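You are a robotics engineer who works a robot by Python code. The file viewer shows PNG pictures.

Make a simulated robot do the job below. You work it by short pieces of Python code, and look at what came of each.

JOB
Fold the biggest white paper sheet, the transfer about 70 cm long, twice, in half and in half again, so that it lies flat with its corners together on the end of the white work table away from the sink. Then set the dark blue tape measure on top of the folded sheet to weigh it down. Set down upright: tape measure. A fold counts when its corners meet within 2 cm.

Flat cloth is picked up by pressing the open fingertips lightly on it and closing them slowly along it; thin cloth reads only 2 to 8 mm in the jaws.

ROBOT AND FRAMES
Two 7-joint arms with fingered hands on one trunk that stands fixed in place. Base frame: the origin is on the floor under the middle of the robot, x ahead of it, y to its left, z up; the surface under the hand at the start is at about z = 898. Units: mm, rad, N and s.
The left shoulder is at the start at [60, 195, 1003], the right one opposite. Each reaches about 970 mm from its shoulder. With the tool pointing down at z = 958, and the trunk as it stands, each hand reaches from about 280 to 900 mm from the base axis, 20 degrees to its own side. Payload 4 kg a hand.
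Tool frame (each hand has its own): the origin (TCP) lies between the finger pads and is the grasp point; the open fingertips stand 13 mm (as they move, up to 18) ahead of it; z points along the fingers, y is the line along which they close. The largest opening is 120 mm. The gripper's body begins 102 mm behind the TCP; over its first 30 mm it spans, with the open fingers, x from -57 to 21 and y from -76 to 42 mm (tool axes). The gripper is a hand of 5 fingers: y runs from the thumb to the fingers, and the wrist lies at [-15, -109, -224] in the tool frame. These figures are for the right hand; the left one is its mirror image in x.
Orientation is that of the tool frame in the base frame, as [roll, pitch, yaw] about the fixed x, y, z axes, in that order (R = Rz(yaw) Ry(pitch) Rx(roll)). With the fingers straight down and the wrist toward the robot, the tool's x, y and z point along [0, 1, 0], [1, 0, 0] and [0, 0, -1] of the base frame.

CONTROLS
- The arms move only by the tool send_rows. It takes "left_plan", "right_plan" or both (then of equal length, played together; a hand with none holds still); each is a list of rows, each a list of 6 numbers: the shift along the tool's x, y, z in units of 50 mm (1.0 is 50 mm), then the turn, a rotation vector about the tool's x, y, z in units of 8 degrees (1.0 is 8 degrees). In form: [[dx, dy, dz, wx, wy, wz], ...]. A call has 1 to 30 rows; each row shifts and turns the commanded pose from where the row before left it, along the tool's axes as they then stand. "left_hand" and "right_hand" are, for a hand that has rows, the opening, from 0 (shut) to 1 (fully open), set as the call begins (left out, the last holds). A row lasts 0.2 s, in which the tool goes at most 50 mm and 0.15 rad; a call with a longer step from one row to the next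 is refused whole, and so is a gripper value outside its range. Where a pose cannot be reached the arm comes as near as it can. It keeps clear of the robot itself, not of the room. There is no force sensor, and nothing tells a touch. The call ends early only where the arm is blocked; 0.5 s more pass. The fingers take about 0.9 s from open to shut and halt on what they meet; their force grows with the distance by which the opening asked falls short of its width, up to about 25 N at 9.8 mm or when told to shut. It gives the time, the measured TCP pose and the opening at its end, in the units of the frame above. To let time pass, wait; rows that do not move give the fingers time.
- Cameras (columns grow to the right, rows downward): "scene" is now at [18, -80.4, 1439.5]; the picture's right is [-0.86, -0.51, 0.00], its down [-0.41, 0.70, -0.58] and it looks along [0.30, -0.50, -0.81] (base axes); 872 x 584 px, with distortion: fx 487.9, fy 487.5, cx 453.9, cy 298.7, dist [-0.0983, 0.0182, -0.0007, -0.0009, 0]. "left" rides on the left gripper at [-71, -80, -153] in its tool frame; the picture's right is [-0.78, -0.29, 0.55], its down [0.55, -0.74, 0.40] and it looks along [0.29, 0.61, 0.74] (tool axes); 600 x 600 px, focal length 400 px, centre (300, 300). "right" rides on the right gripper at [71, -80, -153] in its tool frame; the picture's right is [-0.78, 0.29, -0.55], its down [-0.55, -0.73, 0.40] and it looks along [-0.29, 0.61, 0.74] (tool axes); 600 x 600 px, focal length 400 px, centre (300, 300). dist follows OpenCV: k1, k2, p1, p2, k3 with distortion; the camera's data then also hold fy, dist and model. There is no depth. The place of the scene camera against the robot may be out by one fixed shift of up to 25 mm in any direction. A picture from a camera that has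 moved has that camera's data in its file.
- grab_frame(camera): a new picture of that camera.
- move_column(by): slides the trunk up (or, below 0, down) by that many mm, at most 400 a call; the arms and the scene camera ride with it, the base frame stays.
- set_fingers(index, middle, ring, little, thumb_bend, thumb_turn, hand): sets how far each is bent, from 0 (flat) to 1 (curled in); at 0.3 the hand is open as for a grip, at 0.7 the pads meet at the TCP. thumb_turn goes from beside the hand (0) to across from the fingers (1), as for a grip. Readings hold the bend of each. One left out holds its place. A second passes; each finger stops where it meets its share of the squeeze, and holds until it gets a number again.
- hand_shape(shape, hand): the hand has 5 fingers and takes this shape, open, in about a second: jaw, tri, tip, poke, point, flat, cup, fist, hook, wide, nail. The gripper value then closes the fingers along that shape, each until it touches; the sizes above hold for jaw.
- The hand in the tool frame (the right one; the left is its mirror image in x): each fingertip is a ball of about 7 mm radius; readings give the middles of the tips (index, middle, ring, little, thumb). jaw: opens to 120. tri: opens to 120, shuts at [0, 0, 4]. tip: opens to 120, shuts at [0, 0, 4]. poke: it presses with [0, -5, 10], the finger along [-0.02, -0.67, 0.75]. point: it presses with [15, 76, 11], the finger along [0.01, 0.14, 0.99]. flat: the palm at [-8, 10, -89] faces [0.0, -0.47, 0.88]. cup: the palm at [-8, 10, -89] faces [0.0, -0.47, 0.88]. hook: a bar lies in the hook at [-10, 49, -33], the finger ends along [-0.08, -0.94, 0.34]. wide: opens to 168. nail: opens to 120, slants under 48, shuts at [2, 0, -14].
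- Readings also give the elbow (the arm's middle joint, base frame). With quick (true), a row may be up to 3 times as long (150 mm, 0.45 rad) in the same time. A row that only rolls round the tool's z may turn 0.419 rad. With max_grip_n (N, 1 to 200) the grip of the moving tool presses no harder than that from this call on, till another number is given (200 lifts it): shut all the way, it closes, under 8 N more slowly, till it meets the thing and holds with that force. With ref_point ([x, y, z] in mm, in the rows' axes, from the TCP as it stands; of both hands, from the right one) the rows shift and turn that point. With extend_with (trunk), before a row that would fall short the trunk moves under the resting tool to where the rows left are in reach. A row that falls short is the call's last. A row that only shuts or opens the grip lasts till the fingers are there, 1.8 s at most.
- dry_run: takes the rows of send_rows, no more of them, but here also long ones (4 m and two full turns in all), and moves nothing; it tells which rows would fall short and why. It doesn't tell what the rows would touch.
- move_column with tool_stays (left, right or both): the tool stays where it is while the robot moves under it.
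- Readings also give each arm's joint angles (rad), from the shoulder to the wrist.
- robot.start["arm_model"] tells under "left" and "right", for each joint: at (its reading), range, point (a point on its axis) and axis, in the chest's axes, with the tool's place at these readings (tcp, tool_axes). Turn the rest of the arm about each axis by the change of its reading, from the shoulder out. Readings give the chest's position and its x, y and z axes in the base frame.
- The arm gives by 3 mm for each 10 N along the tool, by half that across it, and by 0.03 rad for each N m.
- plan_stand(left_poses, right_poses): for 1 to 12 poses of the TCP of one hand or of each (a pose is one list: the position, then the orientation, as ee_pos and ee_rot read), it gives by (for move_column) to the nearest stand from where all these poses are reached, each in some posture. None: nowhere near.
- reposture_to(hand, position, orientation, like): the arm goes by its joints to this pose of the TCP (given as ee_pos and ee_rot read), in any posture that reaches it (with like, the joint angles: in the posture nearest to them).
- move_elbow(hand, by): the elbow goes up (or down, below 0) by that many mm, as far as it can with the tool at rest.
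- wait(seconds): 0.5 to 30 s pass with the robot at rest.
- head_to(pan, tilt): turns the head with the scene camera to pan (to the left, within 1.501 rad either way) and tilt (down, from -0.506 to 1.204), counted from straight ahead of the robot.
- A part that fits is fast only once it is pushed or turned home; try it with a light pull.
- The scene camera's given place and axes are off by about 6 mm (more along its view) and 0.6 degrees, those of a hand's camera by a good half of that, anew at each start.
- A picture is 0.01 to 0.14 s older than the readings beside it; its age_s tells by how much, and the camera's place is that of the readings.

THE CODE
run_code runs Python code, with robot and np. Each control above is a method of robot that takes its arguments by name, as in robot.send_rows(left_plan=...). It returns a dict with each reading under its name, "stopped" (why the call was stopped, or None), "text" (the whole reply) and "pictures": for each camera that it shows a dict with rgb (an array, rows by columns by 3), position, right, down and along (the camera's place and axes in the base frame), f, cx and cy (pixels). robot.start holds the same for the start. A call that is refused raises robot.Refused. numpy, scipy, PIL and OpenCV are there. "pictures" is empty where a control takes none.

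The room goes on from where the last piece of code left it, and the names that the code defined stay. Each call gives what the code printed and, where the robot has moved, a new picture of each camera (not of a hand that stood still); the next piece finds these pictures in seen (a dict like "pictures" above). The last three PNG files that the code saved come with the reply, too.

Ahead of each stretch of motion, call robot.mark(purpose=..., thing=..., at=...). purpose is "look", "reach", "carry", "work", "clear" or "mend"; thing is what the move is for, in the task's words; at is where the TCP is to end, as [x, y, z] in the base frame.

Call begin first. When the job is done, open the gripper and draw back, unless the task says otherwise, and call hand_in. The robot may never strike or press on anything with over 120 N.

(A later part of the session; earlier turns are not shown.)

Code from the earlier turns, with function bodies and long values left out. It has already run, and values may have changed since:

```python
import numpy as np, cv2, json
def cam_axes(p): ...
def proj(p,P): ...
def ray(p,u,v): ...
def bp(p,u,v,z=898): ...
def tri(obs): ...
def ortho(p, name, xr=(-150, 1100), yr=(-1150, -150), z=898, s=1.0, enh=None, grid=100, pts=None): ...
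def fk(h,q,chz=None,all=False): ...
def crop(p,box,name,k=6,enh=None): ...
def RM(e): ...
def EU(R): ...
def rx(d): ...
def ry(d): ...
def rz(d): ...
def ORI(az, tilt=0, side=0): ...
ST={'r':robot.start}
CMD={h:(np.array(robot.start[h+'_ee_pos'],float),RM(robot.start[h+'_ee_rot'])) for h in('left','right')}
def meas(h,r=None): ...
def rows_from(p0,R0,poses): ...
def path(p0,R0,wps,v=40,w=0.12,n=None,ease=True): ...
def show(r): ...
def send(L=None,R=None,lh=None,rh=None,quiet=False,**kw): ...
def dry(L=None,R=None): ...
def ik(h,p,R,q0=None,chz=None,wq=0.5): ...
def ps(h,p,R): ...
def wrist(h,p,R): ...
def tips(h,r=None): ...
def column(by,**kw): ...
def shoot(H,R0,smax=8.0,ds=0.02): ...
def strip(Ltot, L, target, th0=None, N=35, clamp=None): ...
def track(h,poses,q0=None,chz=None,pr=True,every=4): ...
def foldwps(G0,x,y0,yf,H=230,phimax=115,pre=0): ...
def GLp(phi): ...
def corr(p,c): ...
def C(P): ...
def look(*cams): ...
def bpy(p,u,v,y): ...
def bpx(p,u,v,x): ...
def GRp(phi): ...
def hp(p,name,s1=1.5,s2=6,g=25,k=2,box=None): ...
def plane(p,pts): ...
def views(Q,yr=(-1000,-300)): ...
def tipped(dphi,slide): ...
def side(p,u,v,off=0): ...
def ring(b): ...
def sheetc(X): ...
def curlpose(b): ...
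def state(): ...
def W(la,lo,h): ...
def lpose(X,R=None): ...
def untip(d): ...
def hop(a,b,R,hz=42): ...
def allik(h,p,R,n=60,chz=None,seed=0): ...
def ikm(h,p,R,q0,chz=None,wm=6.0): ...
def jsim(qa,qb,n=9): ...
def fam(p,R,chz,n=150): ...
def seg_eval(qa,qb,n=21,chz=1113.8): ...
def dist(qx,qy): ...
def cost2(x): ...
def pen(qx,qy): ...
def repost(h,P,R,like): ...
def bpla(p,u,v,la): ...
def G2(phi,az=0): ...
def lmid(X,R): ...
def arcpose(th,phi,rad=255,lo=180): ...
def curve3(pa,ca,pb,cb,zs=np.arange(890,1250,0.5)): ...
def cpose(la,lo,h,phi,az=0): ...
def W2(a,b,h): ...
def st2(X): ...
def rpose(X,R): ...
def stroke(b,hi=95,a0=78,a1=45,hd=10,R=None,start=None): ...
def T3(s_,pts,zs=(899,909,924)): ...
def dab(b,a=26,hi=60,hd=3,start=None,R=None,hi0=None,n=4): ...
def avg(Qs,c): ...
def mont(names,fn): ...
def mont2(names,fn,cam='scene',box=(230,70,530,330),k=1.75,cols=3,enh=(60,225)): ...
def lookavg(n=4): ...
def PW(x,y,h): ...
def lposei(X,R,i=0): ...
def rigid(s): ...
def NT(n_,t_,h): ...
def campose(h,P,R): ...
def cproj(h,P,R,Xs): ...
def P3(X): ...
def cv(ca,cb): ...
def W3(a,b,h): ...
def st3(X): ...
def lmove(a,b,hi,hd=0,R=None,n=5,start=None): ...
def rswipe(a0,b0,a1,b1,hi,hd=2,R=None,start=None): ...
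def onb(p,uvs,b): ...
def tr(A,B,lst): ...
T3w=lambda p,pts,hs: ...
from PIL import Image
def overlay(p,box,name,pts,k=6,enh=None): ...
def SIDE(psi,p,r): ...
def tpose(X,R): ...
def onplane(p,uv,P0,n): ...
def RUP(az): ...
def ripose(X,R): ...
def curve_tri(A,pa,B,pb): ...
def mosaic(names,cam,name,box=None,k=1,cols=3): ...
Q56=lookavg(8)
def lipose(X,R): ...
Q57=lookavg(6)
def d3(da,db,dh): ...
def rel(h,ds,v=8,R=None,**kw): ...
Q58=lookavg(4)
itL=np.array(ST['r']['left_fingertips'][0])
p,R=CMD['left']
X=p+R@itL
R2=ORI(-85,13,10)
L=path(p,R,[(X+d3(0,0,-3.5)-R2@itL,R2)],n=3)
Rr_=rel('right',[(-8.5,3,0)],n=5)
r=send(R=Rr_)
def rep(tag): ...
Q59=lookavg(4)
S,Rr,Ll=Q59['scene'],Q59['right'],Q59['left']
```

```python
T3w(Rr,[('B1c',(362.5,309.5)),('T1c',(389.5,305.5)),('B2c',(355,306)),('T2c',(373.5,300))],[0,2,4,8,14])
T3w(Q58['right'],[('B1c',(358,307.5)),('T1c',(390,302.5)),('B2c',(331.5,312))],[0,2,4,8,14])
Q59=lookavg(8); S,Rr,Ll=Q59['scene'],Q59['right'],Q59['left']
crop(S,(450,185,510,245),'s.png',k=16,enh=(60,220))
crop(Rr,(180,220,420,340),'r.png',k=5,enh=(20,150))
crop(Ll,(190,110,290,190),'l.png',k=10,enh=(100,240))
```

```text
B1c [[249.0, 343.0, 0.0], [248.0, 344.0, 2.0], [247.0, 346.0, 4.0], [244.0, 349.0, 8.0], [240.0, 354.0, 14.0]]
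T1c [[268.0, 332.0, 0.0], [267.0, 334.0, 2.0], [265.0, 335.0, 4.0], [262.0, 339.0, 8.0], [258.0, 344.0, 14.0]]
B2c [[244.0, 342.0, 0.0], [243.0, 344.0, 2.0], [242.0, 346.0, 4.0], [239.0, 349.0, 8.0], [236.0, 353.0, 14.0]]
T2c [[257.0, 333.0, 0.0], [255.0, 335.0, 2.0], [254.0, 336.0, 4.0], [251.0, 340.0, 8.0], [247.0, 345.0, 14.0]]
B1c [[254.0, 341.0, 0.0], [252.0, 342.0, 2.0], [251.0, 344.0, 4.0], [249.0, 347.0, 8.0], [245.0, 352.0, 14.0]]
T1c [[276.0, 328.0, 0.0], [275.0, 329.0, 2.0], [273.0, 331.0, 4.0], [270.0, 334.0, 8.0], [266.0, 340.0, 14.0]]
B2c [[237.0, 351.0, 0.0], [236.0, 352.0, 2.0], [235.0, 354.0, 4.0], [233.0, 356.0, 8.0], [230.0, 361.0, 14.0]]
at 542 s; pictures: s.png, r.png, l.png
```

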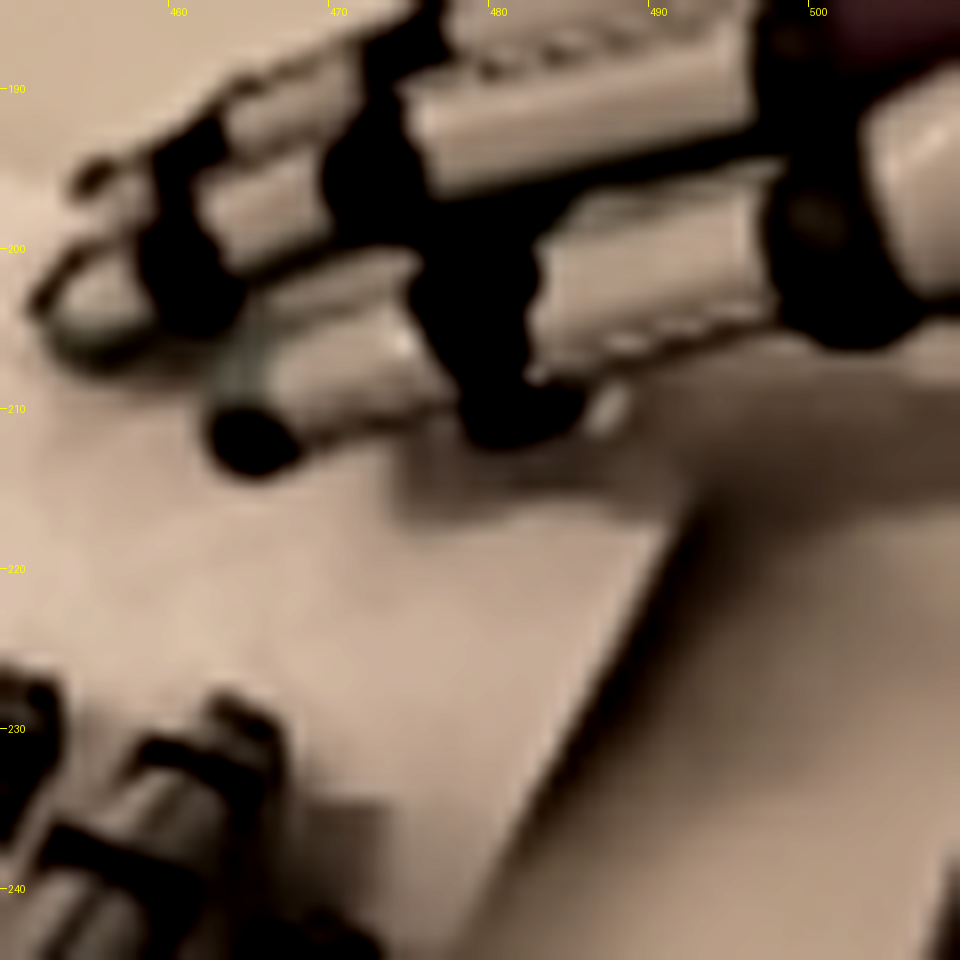

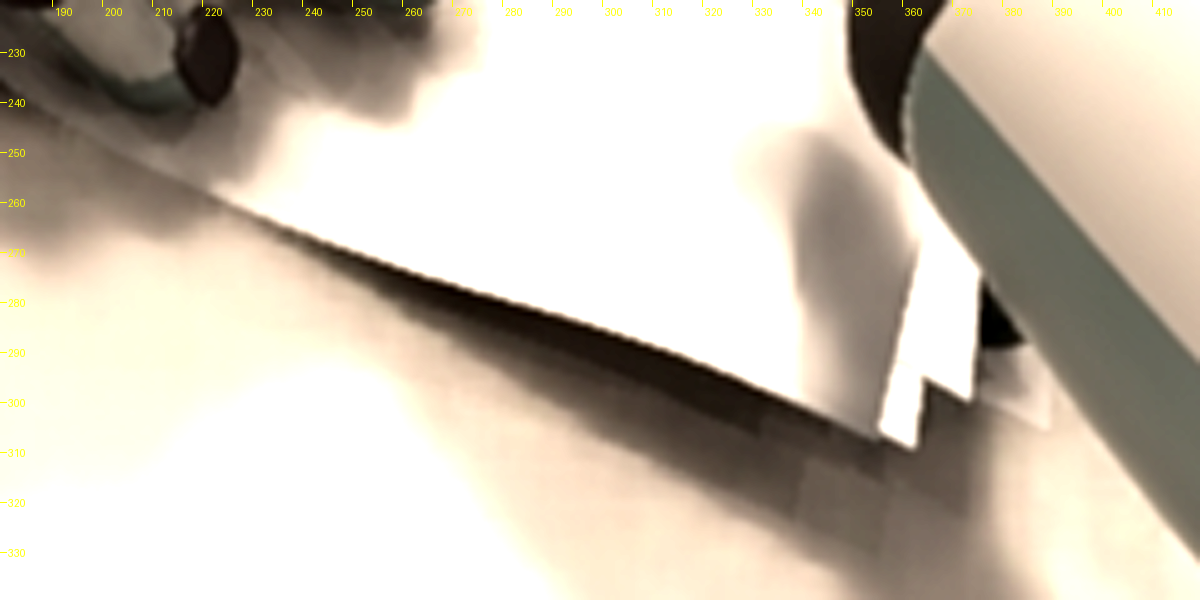

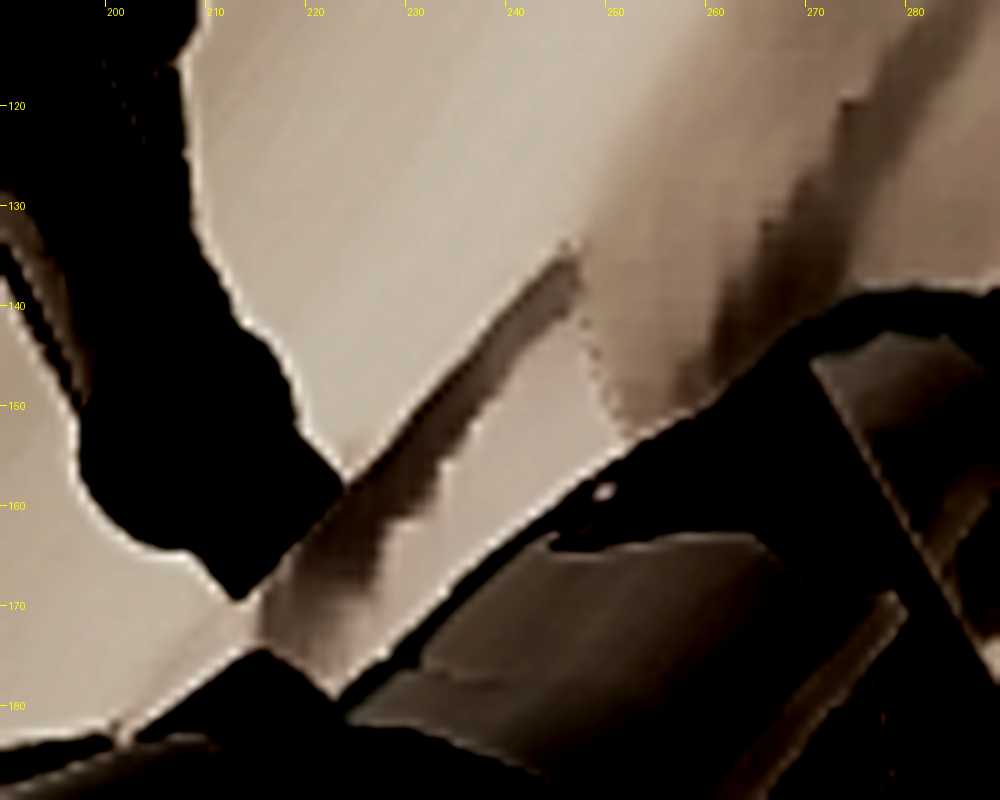

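```python
Rr_=rel('right',[(7.5,-2,0)],n=4)
L0=rel('left',[(2,0,3.5)],n=4)
p,R=L0[-1]; L1=path(p,R,[(p+d3(36,0.5,0),R),(p+d3(41,1,-3.5),R)],v=6)
robot.mark(purpose='work',thing='paper sheet',at=L1[-1][0].tolist())
r=send(L=L0+L1,R=Rr_)
rep('')
Q60=lookavg(5); S,Rr,Ll=Q60['scene'],Q60['right'],Q60['left']
crop(Rr,(0,0,430,330),'r.png',k=3)
crop(Ll,(150,100,450,600),'l.png',k=2)
crop(Rr,(290,230,420,330),'r2.png',k=9,enh=(60,220))
```

```text
left [ 293.2 -528.1  864. ] [ 2.886 -0.165  0.128] w 46.3 err [1.4 0.8 8.6] 1.5 q [-1.38  1.35 -0.09  1.33  0.14 -0.11 -0.32] elb [ 128. -116. 1277.]
right [ 231.5 -664.2  903.1] [-3.113 -0.114  1.557] w 44.2 err [ 1.  -3.3  3.1] 1.6 q [ 1.53  0.33  0.27  1.65  0.6   0.86 -1.69] elb [  75. -442. 1375.]
clock 544.9 chest [-0.1, -2.3, 1121.6] stopped None
 [0.06, 0.0, 0.0, 0.0, 0.34, 0.0] [0.0, 0.0, 0.16, 0.03, 0.32, 0.0]
[[195.8, 339.3, 6.5], [215.5, 320.6, 16.7], [205.5, 299.2, 23.9], [179.1, 277.3, 35.4], [153.5, 378.3, 26.6]]
[[232.4, 285.6, 28.4], [256.2, 278.4, 18.8], [266.3, 316.3, 5.2], [294.6, 324.3, 29.5], [194.7, 319.6, 60.0]]
at 546 s; pictures: scene, right, left, r.png, l.png, r2.png
```

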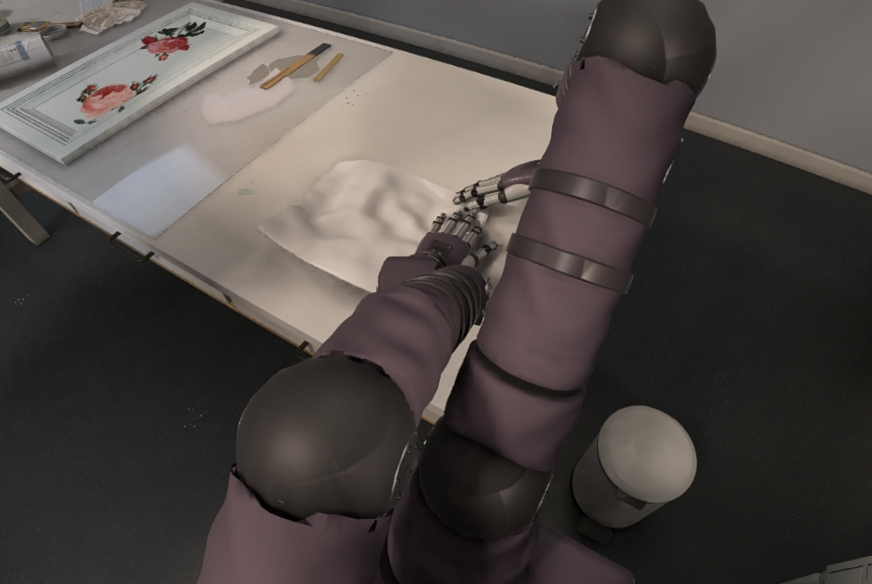

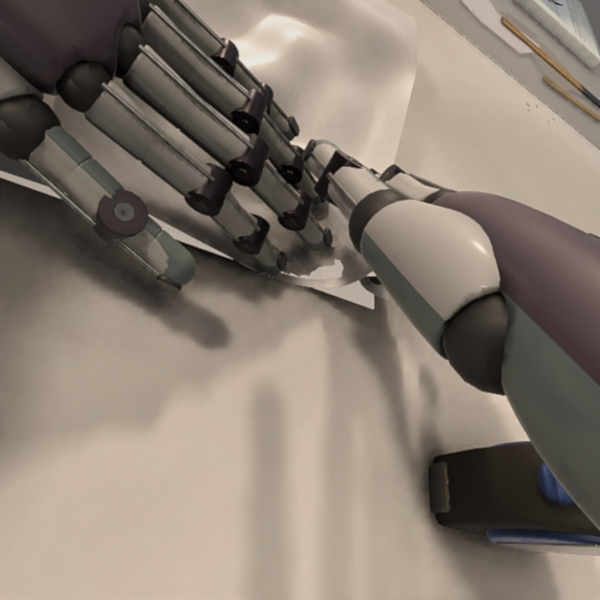

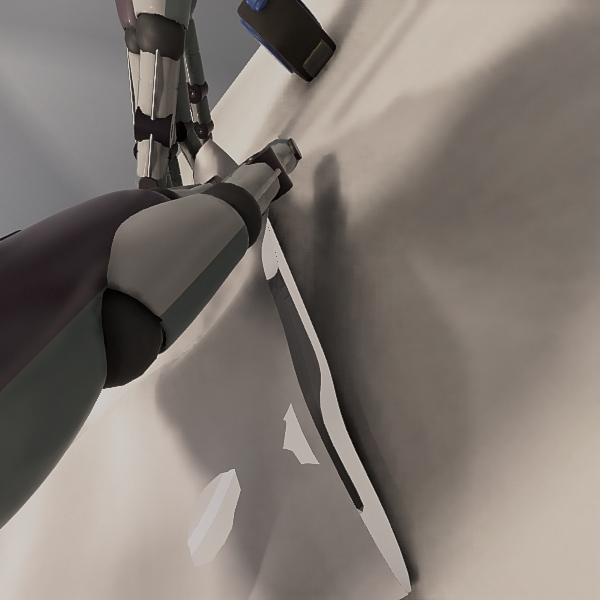

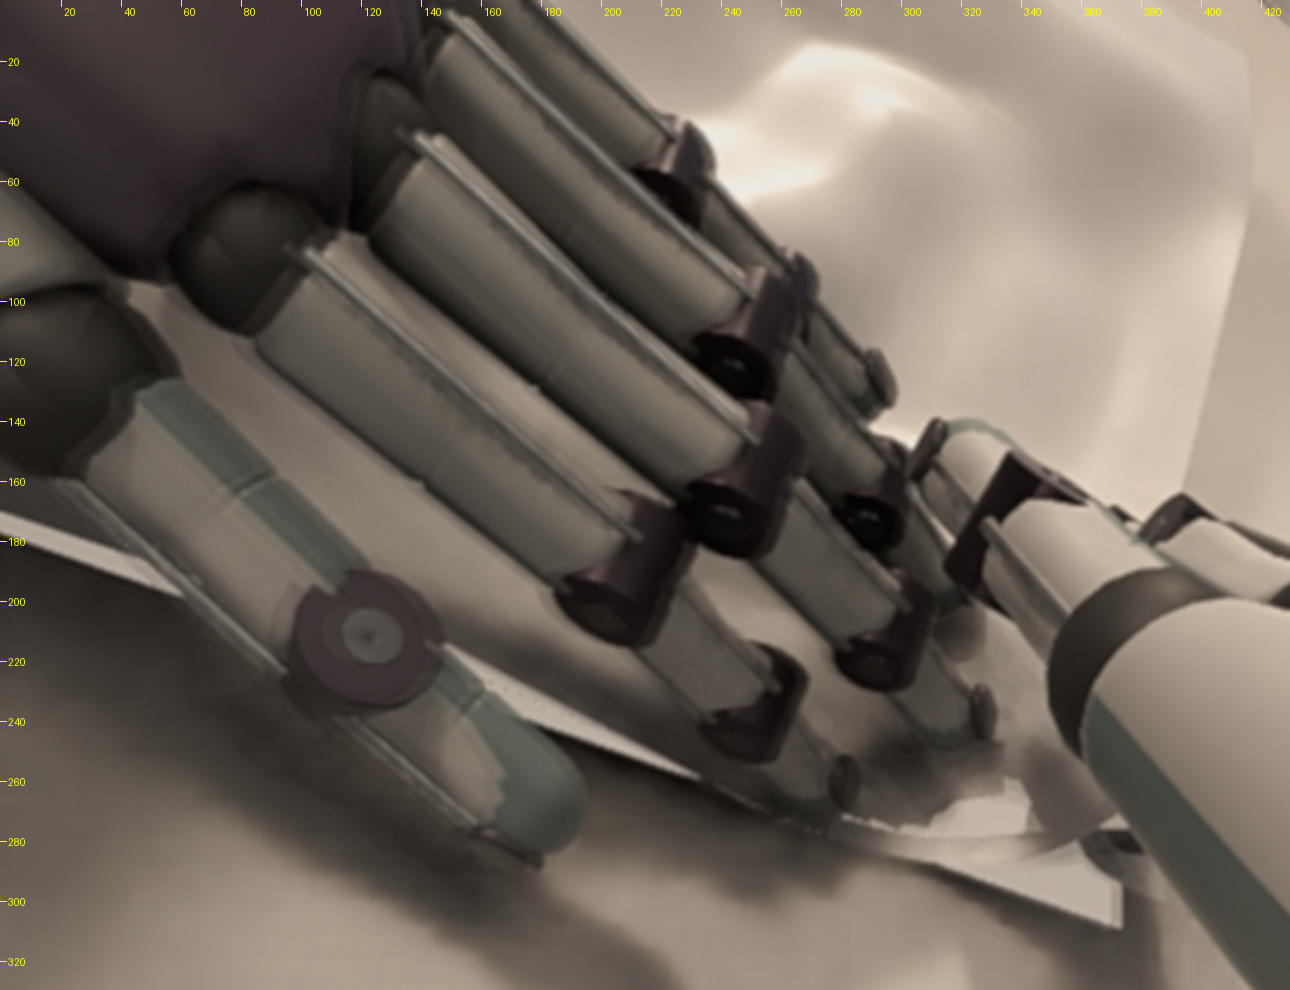

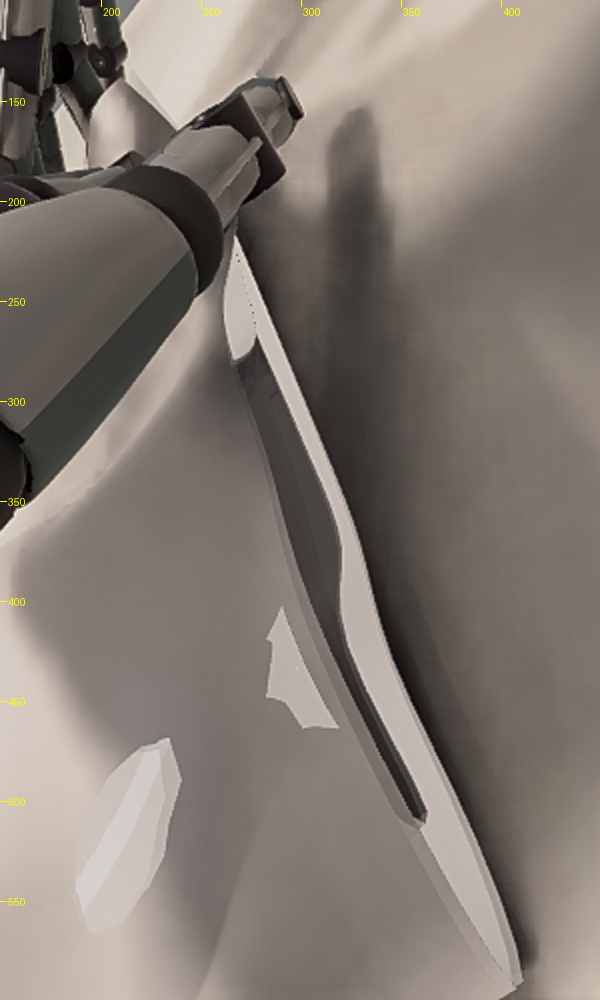

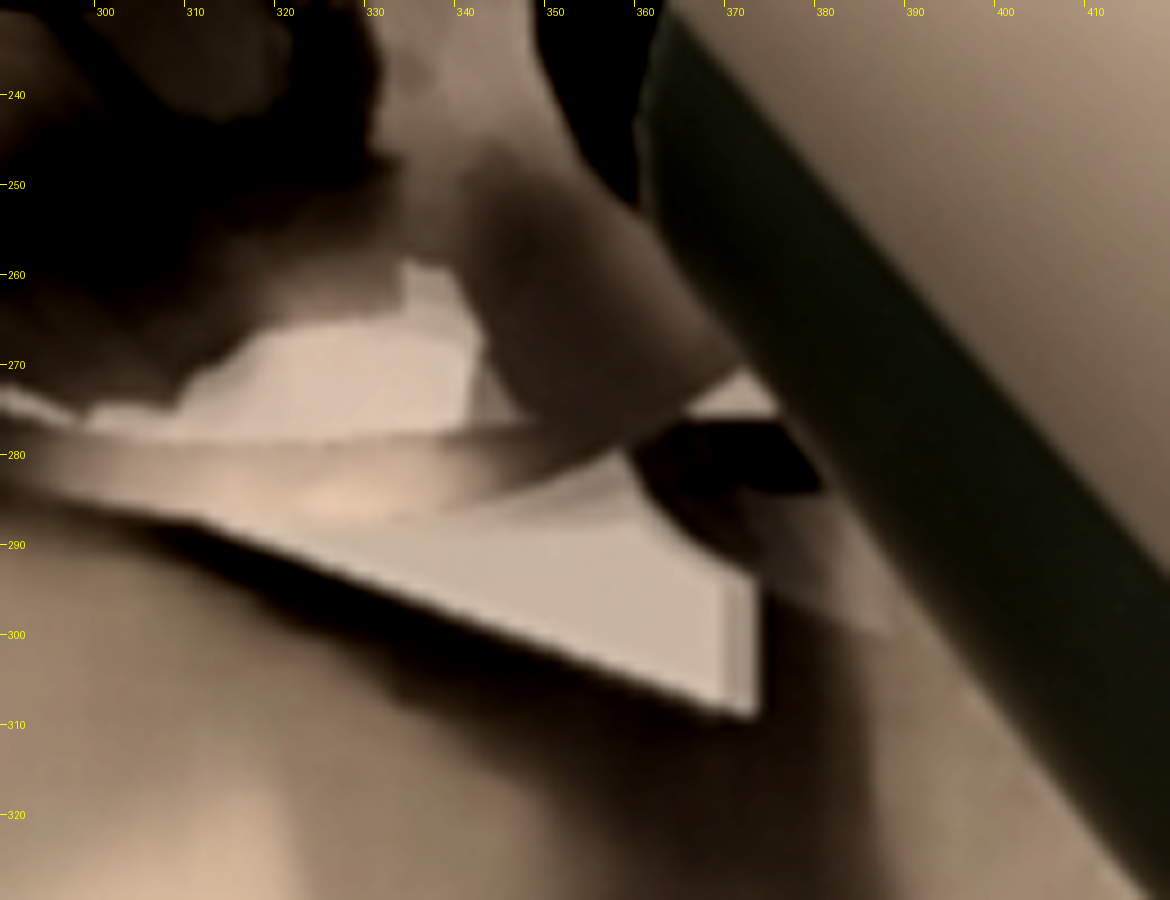

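```python
Q60=lookavg(8); S,Rr,Ll=Q60['scene'],Q60['right'],Q60['left']
T3w(Rr,[('B1c',(373.5,309.5)),('T1c',(388,300.5)),('T1h',(359,280)),('T1f',(373,294))],[0,2,4,8,14,20])
crop(S,(235,100,540,360),'s.png',k=4)
crop(S,(450,185,510,245),'s2.png',k=16,enh=(40,220))
crop(Ll,(160,100,270,200),'l.png',k=10,enh=(60,240))
```

```text
B1c [[264.0, 339.0, 0.0], [263.0, 340.0, 2.0], [261.0, 342.0, 4.0], [259.0, 345.0, 8.0], [255.0, 350.0, 14.0], [251.0, 354.0, 20.0]]
T1c [[274.0, 328.0, 0.0], [273.0, 330.0, 2.0], [271.0, 332.0, 4.0], [268.0, 335.0, 8.0], [264.0, 340.0, 14.0], [260.0, 345.0, 20.0]]
T1h [[253.0, 322.0, 0.0], [252.0, 324.0, 2.0], [250.0, 326.0, 4.0], [248.0, 329.0, 8.0], [244.0, 335.0, 14.0], [241.0, 340.0, 20.0]]
T1f [[263.0, 328.0, 0.0], [262.0, 330.0, 2.0], [260.0, 332.0, 4.0], [258.0, 335.0, 8.0], [254.0, 340.0, 14.0], [250.0, 345.0, 20.0]]
at 546 s; pictures: s.png, s2.png, l.png
```

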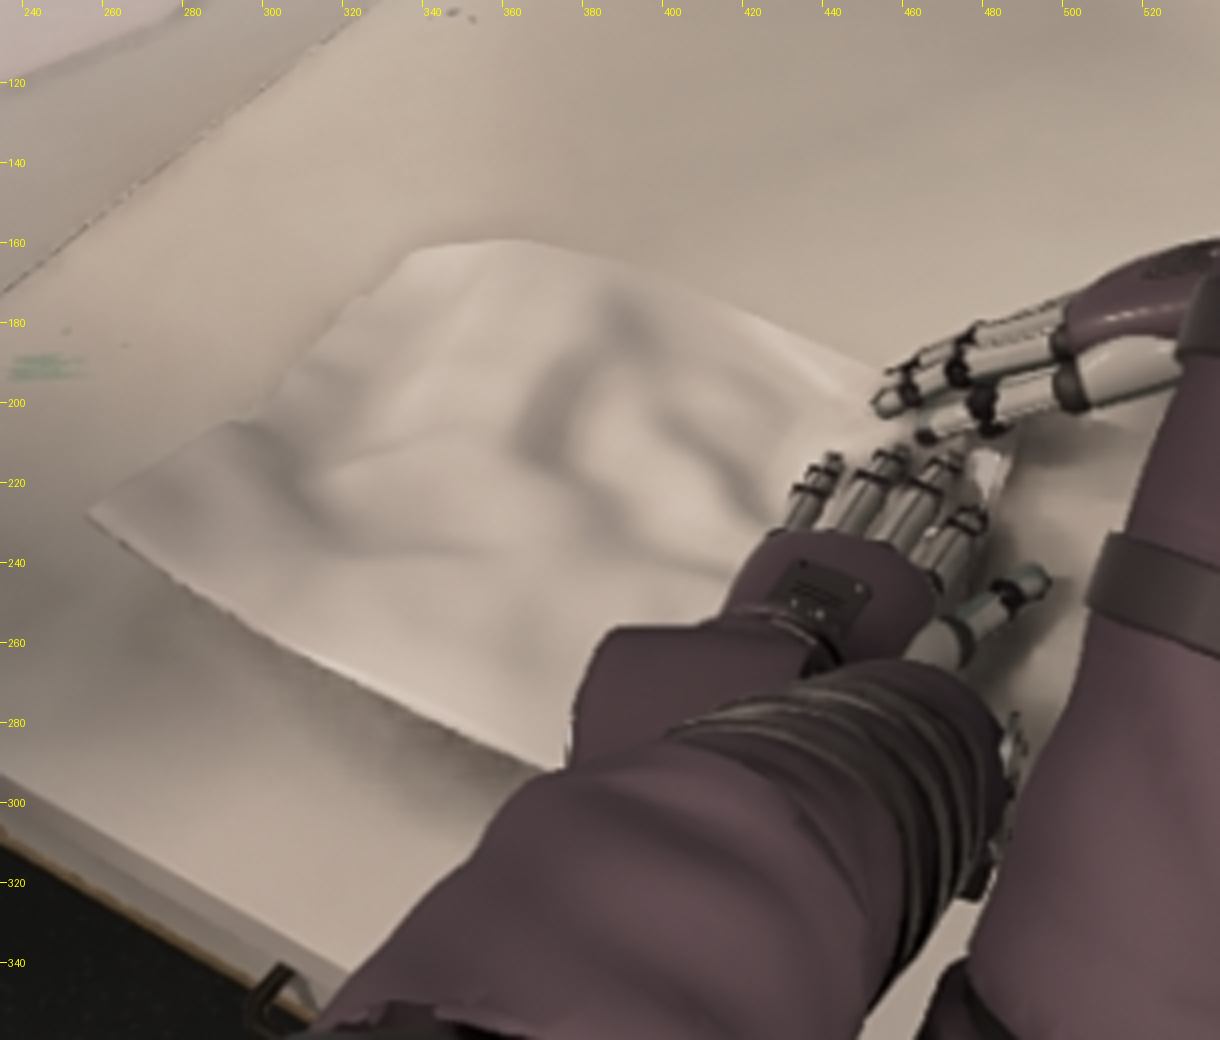

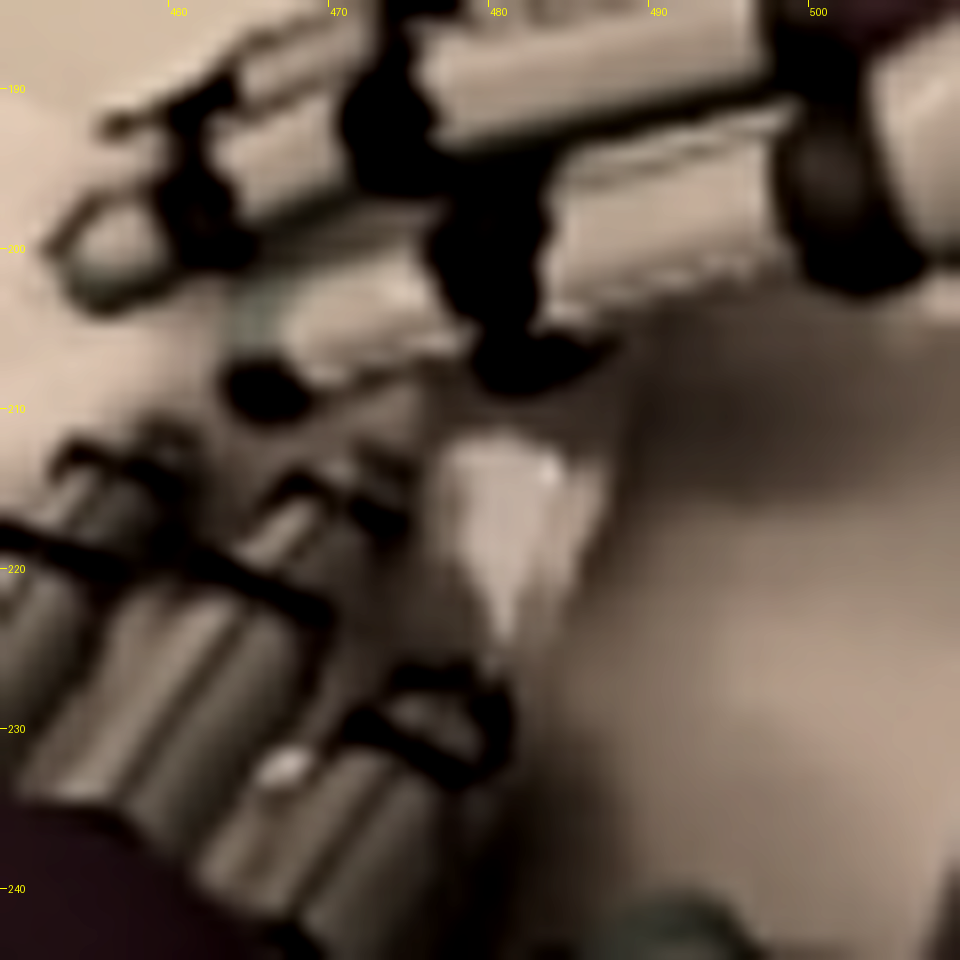

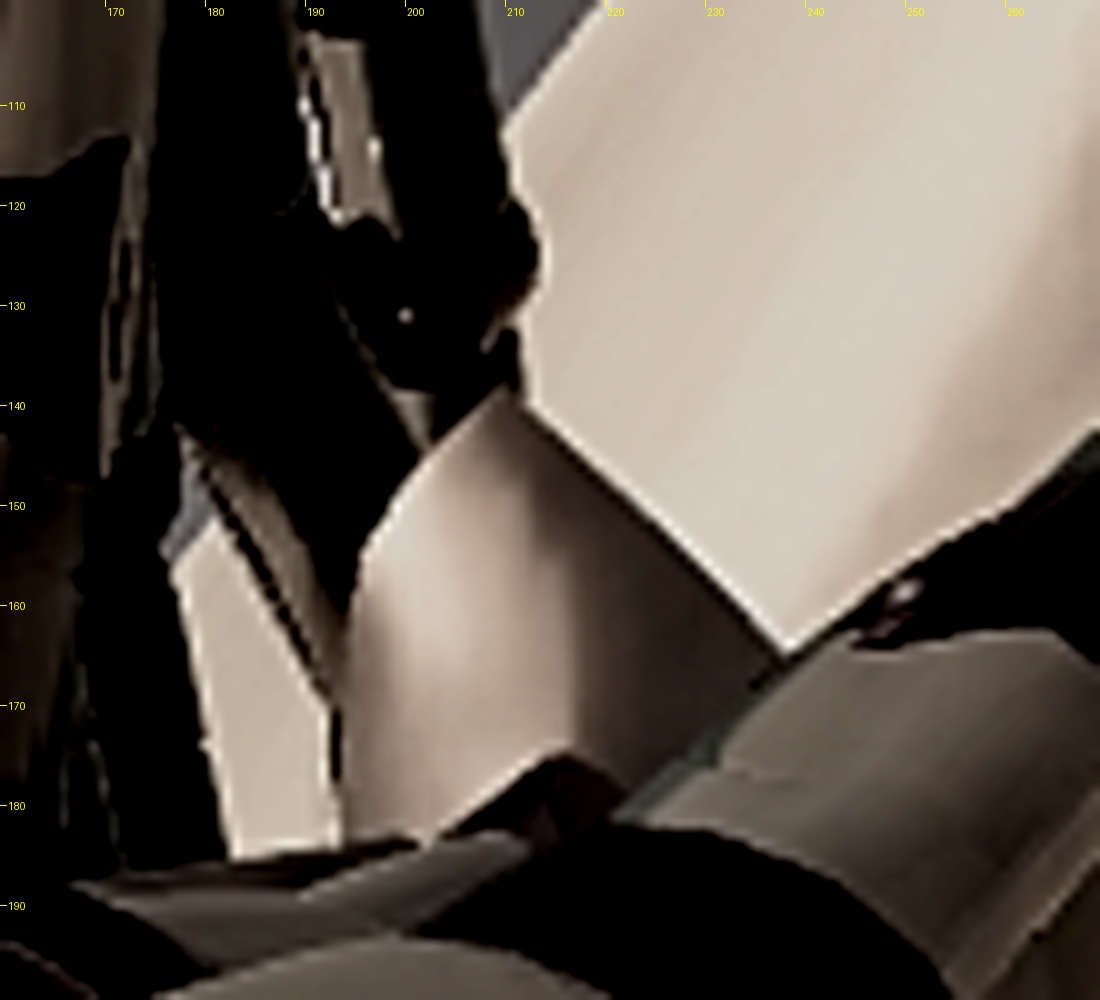

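```python
print('B2c'); _=curve_tri(Ll,[(209.5,138),(225,152),(238,165)],Rr,[(295,284),(330,287),(350,283),(371,270.5),(390,257),(410,241),(430,224)])
T3w(S,[('K',(256,228)),('N',(338,162))],[0,20,40,60,80])
T3w(Q56['scene'],[('K',(250,249)),('N',(331,161))],[0,20,40,60,80])
T3w(Ll,[('F',(410,592)),('Fi',(362,511))],[0,10,20,30,40])
Image.fromarray(Ll['rgb']).resize((1200,1200),Image.BICUBIC).save('l.png')
```

```text
B2c
(209.5, 138) [235.4 348.4  43.6] 0.1 [377. 266.]
(225, 152) [234.1 348.   31.7] 0.2 [360. 277.]
(238, 165) [232.1 347.1  21.2] 0.1 [345. 284.]
K [[66.0, -52.0, 0.0], [52.0, -35.0, 20.0], [38.0, -18.0, 40.0], [24.0, -1.0, 60.0], [9.0, 16.0, 80.0]]
N [[288.0, 3.0, 0.0], [267.0, 18.0, 20.0], [246.0, 34.0, 40.0], [224.0, 49.0, 60.0], [203.0, 64.0, 80.0]]
K [[19.0, -34.0, 0.0], [6.0, -17.0, 20.0], [-7.0, -0.0, 40.0], [-20.0, 16.0, 60.0], [-33.0, 32.0, 80.0]]
N [[286.0, -14.0, 0.0], [265.0, 2.0, 20.0], [244.0, 18.0, 40.0], [223.0, 34.0, 60.0], [202.0, 50.0, 80.0]]
F [[-1.0, 354.0, 0.0], [-4.0, 360.0, 10.0], [-7.0, 366.0, 20.0], [-10.0, 372.0, 30.0], [-13.0, 378.0, 40.0]]
Fi [[17.0, 348.0, 0.0], [12.0, 355.0, 10.0], [7.0, 362.0, 20.0], [1.0, 369.0, 30.0], [-4.0, 375.0, 40.0]]
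at 546 s; pictures: l.png
```

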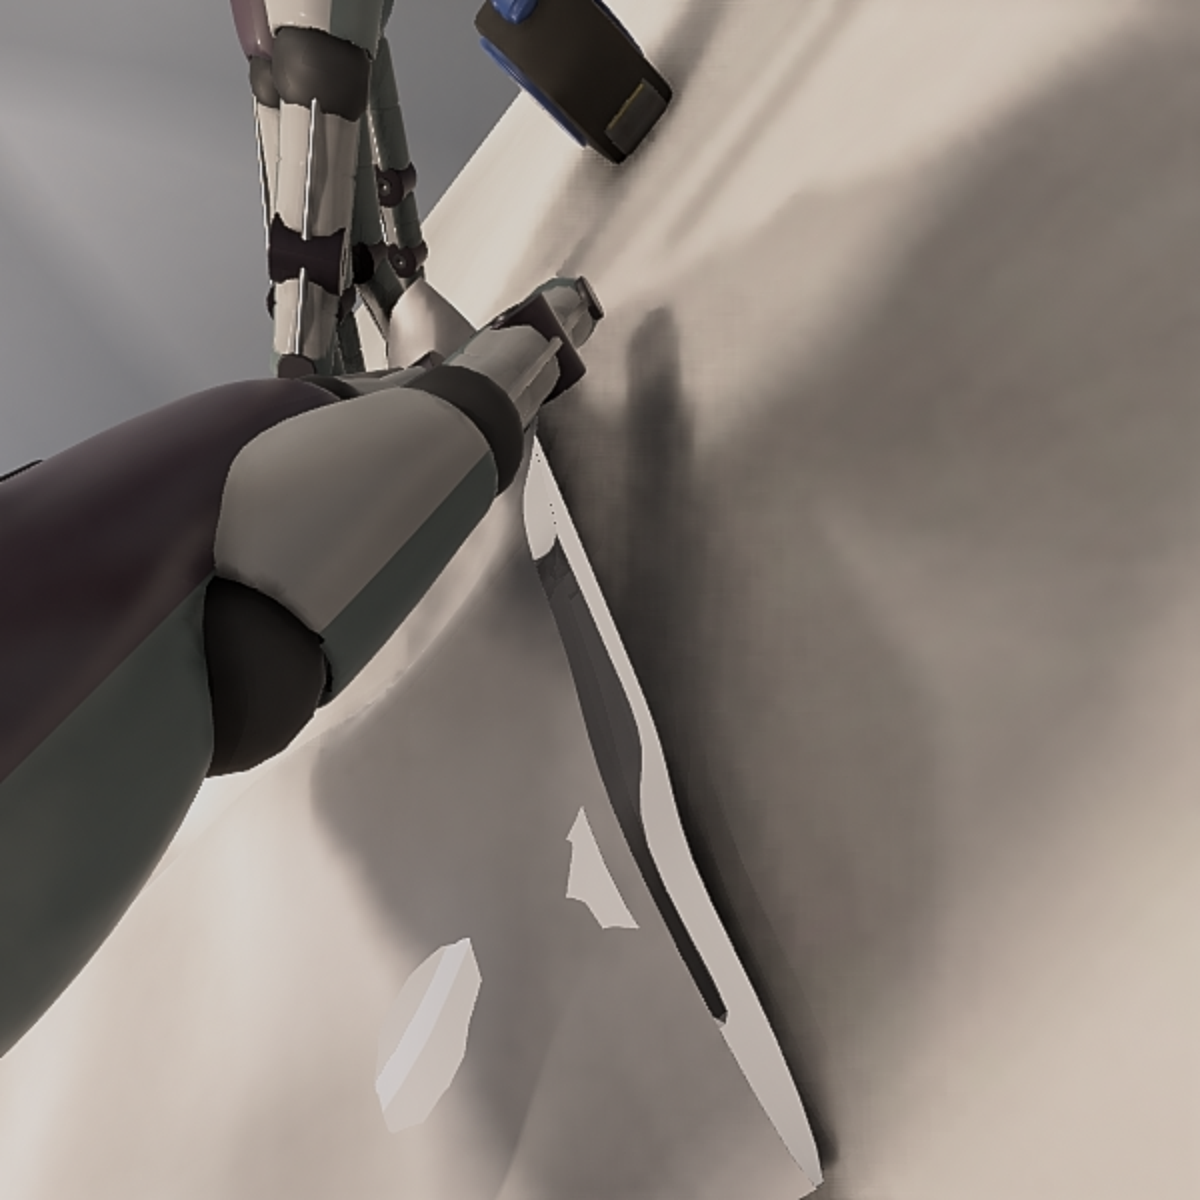

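```python
RLc=ORI(-85,13,2)
p,R=CMD['left']
L=path(p,R,[(p+d3(-7,0,4),R),(p+d3(-20,-3,17),R),lpose(W3(170,305,42),RLc)],v=8)
robot.mark(purpose='work',thing='paper sheet',at=L[-1][0].tolist())
r=send(L=L)
r=robot.set_fingers(index=0.0,hand='left'); ST['r']=r
rep('')
Q61=lookavg(5); S,Rr,Ll=Q61['scene'],Q61['right'],Q61['left']
crop(Rr,(0,0,430,330),'r.png',k=3)
crop(S,(235,100,540,360),'s.png',k=4)
crop(Rr,(290,230,420,330),'r2.png',k=9,enh=(60,220))
```

```text
left [ 300.5 -476.4  893.9] [ 2.914 -0.033  0.094] w 45.6 err [1.9 2.2 6.1] 0.1 q [-1.14  1.17  0.12  1.52  0.04 -0.07 -0.39] elb [ 200.  -61. 1325.]
right [ 229.7 -662.3  902.9] [-3.112 -0.116  1.563] w 44.2 err [-0.8 -1.4  2.9] 1.4 q [ 1.54  0.33  0.27  1.66  0.6   0.86 -1.7 ] elb [  76. -444. 1371.]
clock 548.0 chest [0.0, -2.3, 1121.6] stopped None
 [0.0, 0.0, 0.0, 0.0, 0.34, 0.0] [0.0, 0.0, 0.15, 0.03, 0.32, 0.0]
[[153.7, 323.8, 45.8], [167.6, 301.2, 42.2], [158.4, 278.8, 46.9], [133.1, 254.8, 56.3], [104.4, 355.2, 61.6]]
[[229.2, 286.3, 27.2], [253.2, 280.1, 17.5], [263.3, 315.3, 5.3], [292.0, 325.2, 29.0], [192.2, 321.2, 59.7]]
at 549 s; pictures: scene, left, r.png, s.png, r2.png
```

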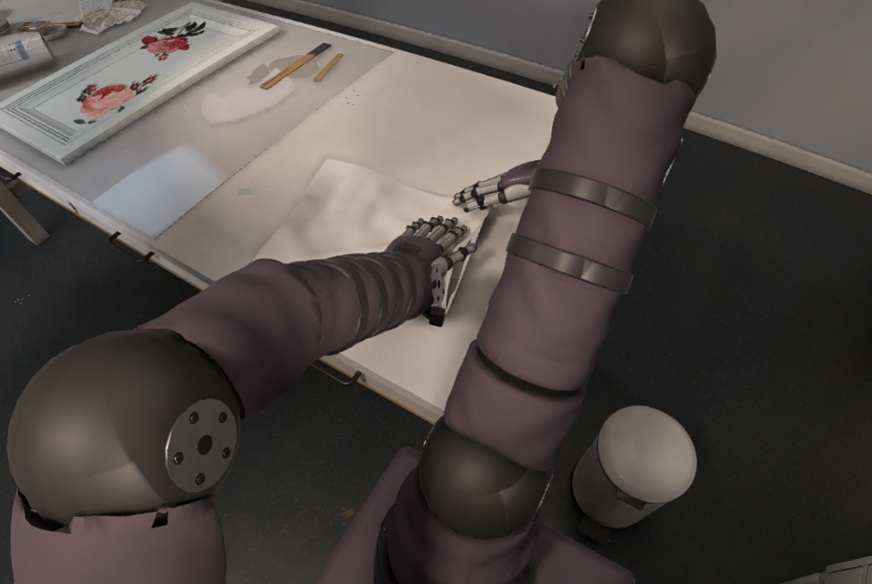

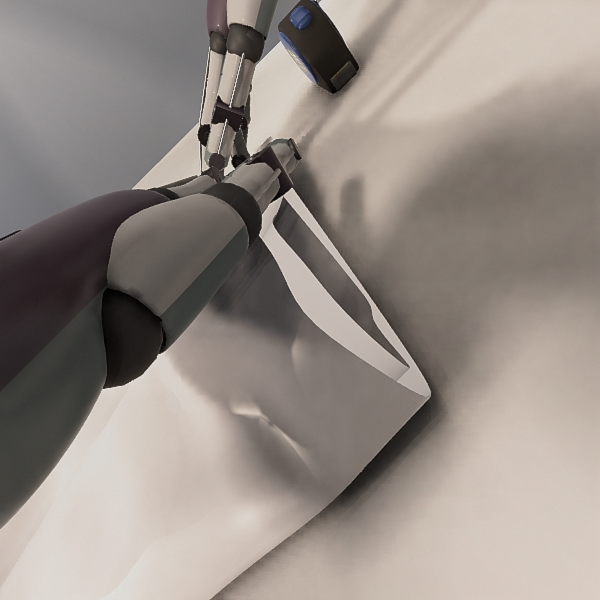

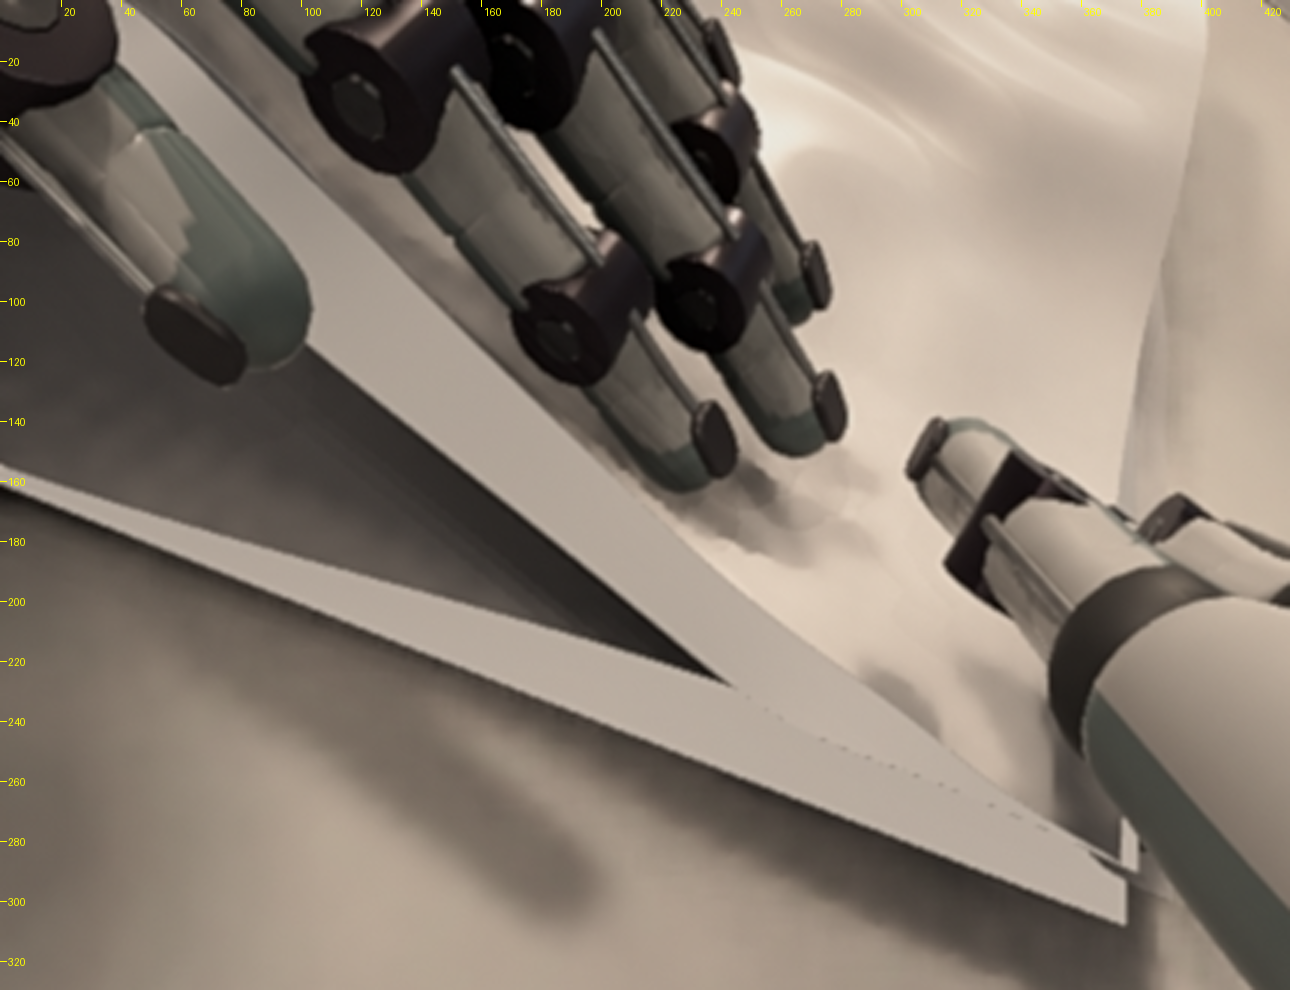

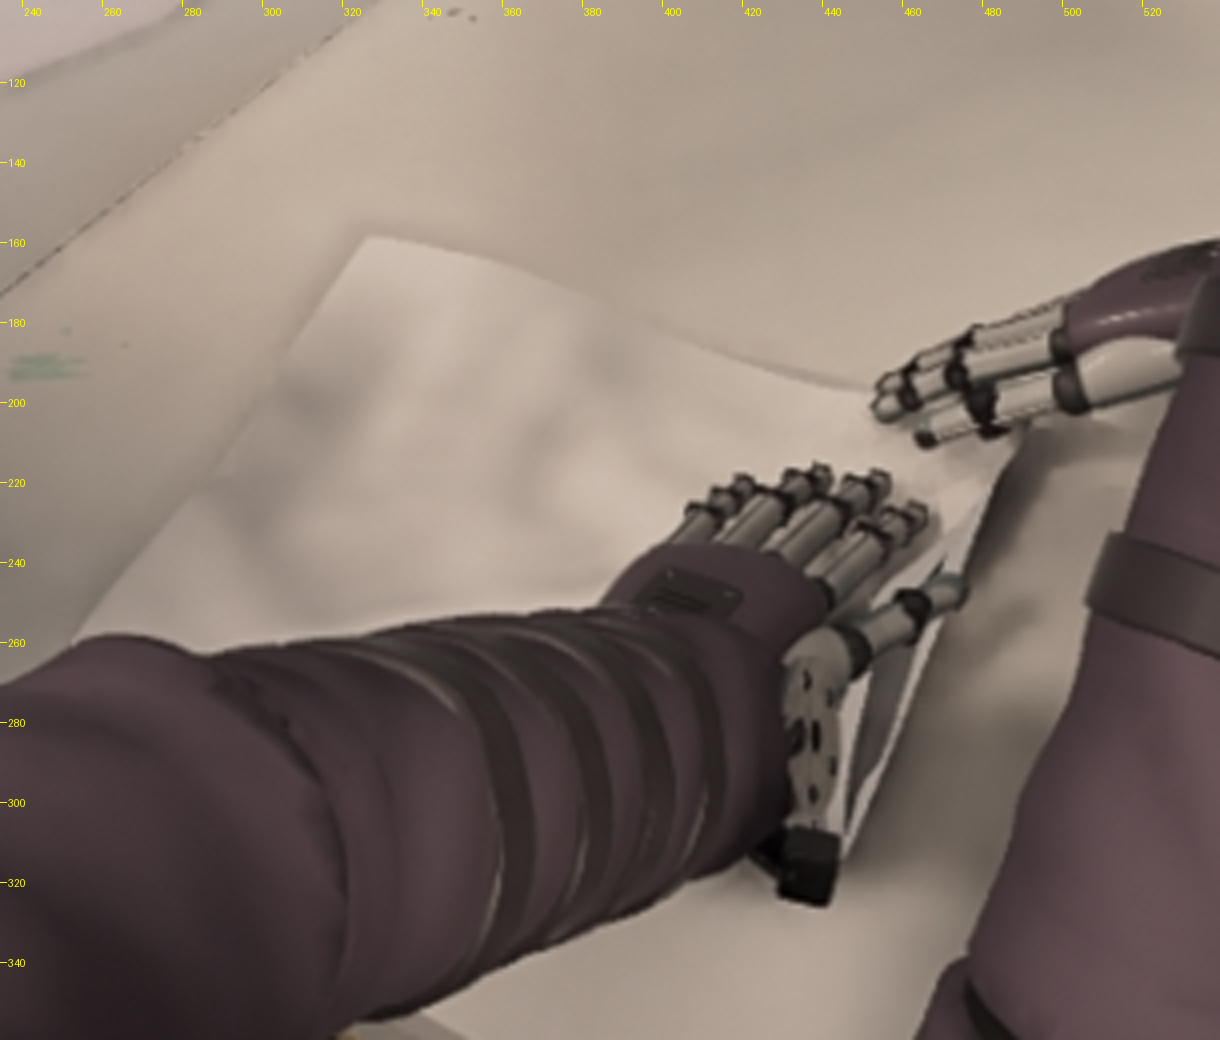

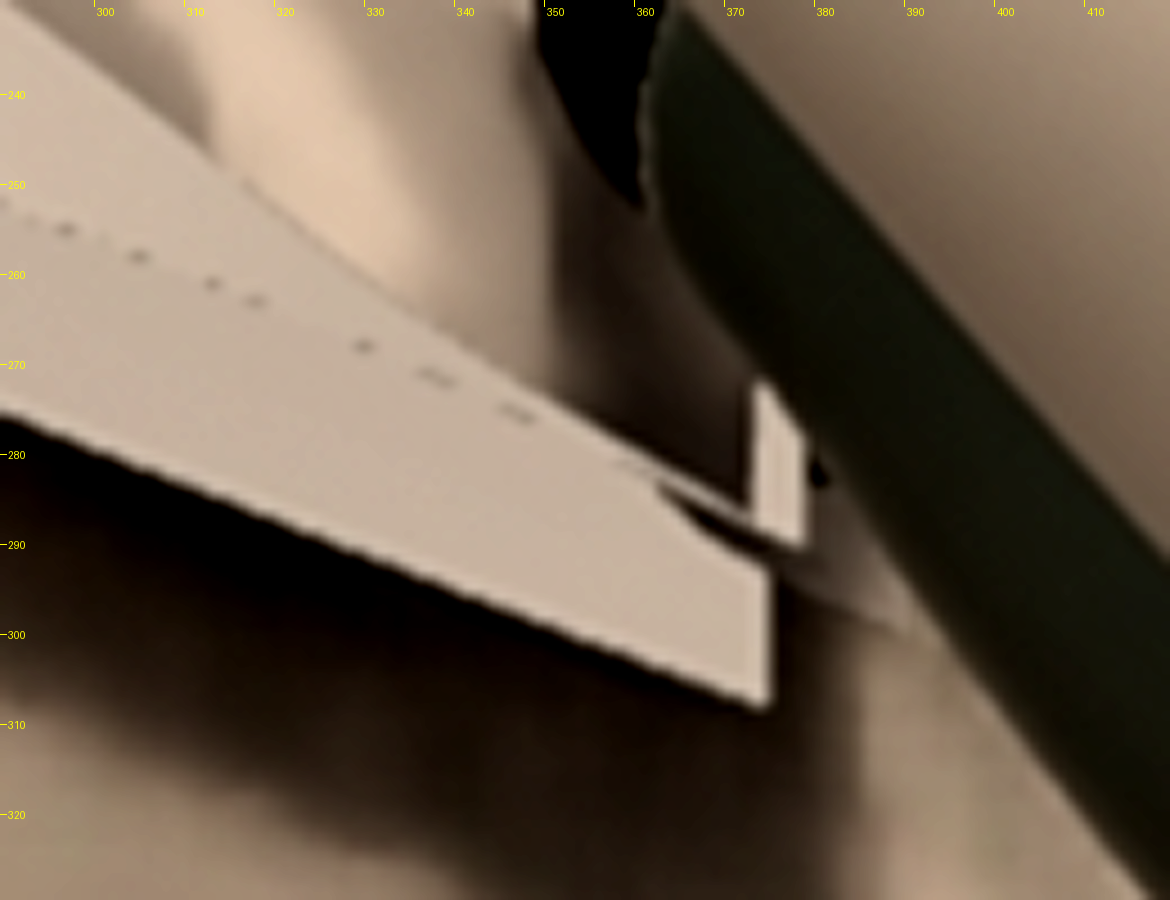

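```python
T3w(Rr,[('B1c',(375,308.5)),('T1c',(391,300.5)),('T2c',(379,290.5)),('B2c',(373,287))],[0,2,4,8,14])
RLc=ORI(-85,16,2)
L=path(*CMD['left'],[lpose(W3(176,304,26),RLc),lpose(W3(181,304,12),RLc)],v=7)
robot.mark(purpose='work',thing='paper sheet',at=L[-1][0].tolist())
r=send(L=L)
rep('')
Q62=lookavg(5); S,Rr,Ll=Q62['scene'],Q62['right'],Q62['left']
crop(Rr,(0,0,430,330),'r.png',k=3)
crop(S,(235,100,540,360),'s.png',k=4)
crop(Rr,(290,230,420,330),'r2.png',k=9,enh=(60,220))
```

```text
B1c [[264.0, 340.0, 0.0], [262.0, 341.0, 2.0], [261.0, 343.0, 4.0], [258.0, 346.0, 8.0], [254.0, 351.0, 14.0]]
T1c [[275.0, 329.0, 0.0], [273.0, 331.0, 2.0], [272.0, 333.0, 4.0], [269.0, 336.0, 8.0], [264.0, 341.0, 14.0]]
T2c [[266.0, 326.0, 0.0], [264.0, 328.0, 2.0], [263.0, 329.0, 4.0], [260.0, 333.0, 8.0], [256.0, 338.0, 14.0]]
B2c [[261.0, 325.0, 0.0], [260.0, 327.0, 2.0], [259.0, 329.0, 4.0], [256.0, 332.0, 8.0], [252.0, 338.0, 14.0]]
left [ 303.4 -490.3  857.5] [ 2.86  -0.033  0.099] w 45.5 err [1.7 1.7 6. ] 0.2 q [-1.1   1.27  0.17  1.49  0.01 -0.18 -0.42] elb [ 216.  -73. 1296.]
right [ 229.8 -662.3  902.8] [-3.112 -0.116  1.563] w 44.2 err [-0.7 -1.4  2.8] 1.4 q [ 1.54  0.33  0.27  1.66  0.6   0.86 -1.7 ] elb [  76. -444. 1371.]
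clock 550.8 chest [0.0, -2.4, 1121.6] stopped None
 [0.0, 0.0, 0.0, 0.0, 0.34, 0.0] [0.0, 0.0, 0.15, 0.03, 0.32, 0.0]
[[165.0, 323.3, 15.4], [179.1, 300.6, 12.4], [169.7, 278.2, 16.5], [143.8, 254.2, 24.4], [115.1, 354.6, 28.6]]
[[229.3, 286.2, 27.2], [253.2, 280.0, 17.5], [263.3, 315.2, 5.3], [292.0, 325.1, 29.0], [192.2, 321.1, 59.7]]
at 551 s; pictures: scene, left, r.png, s.png, r2.png
```

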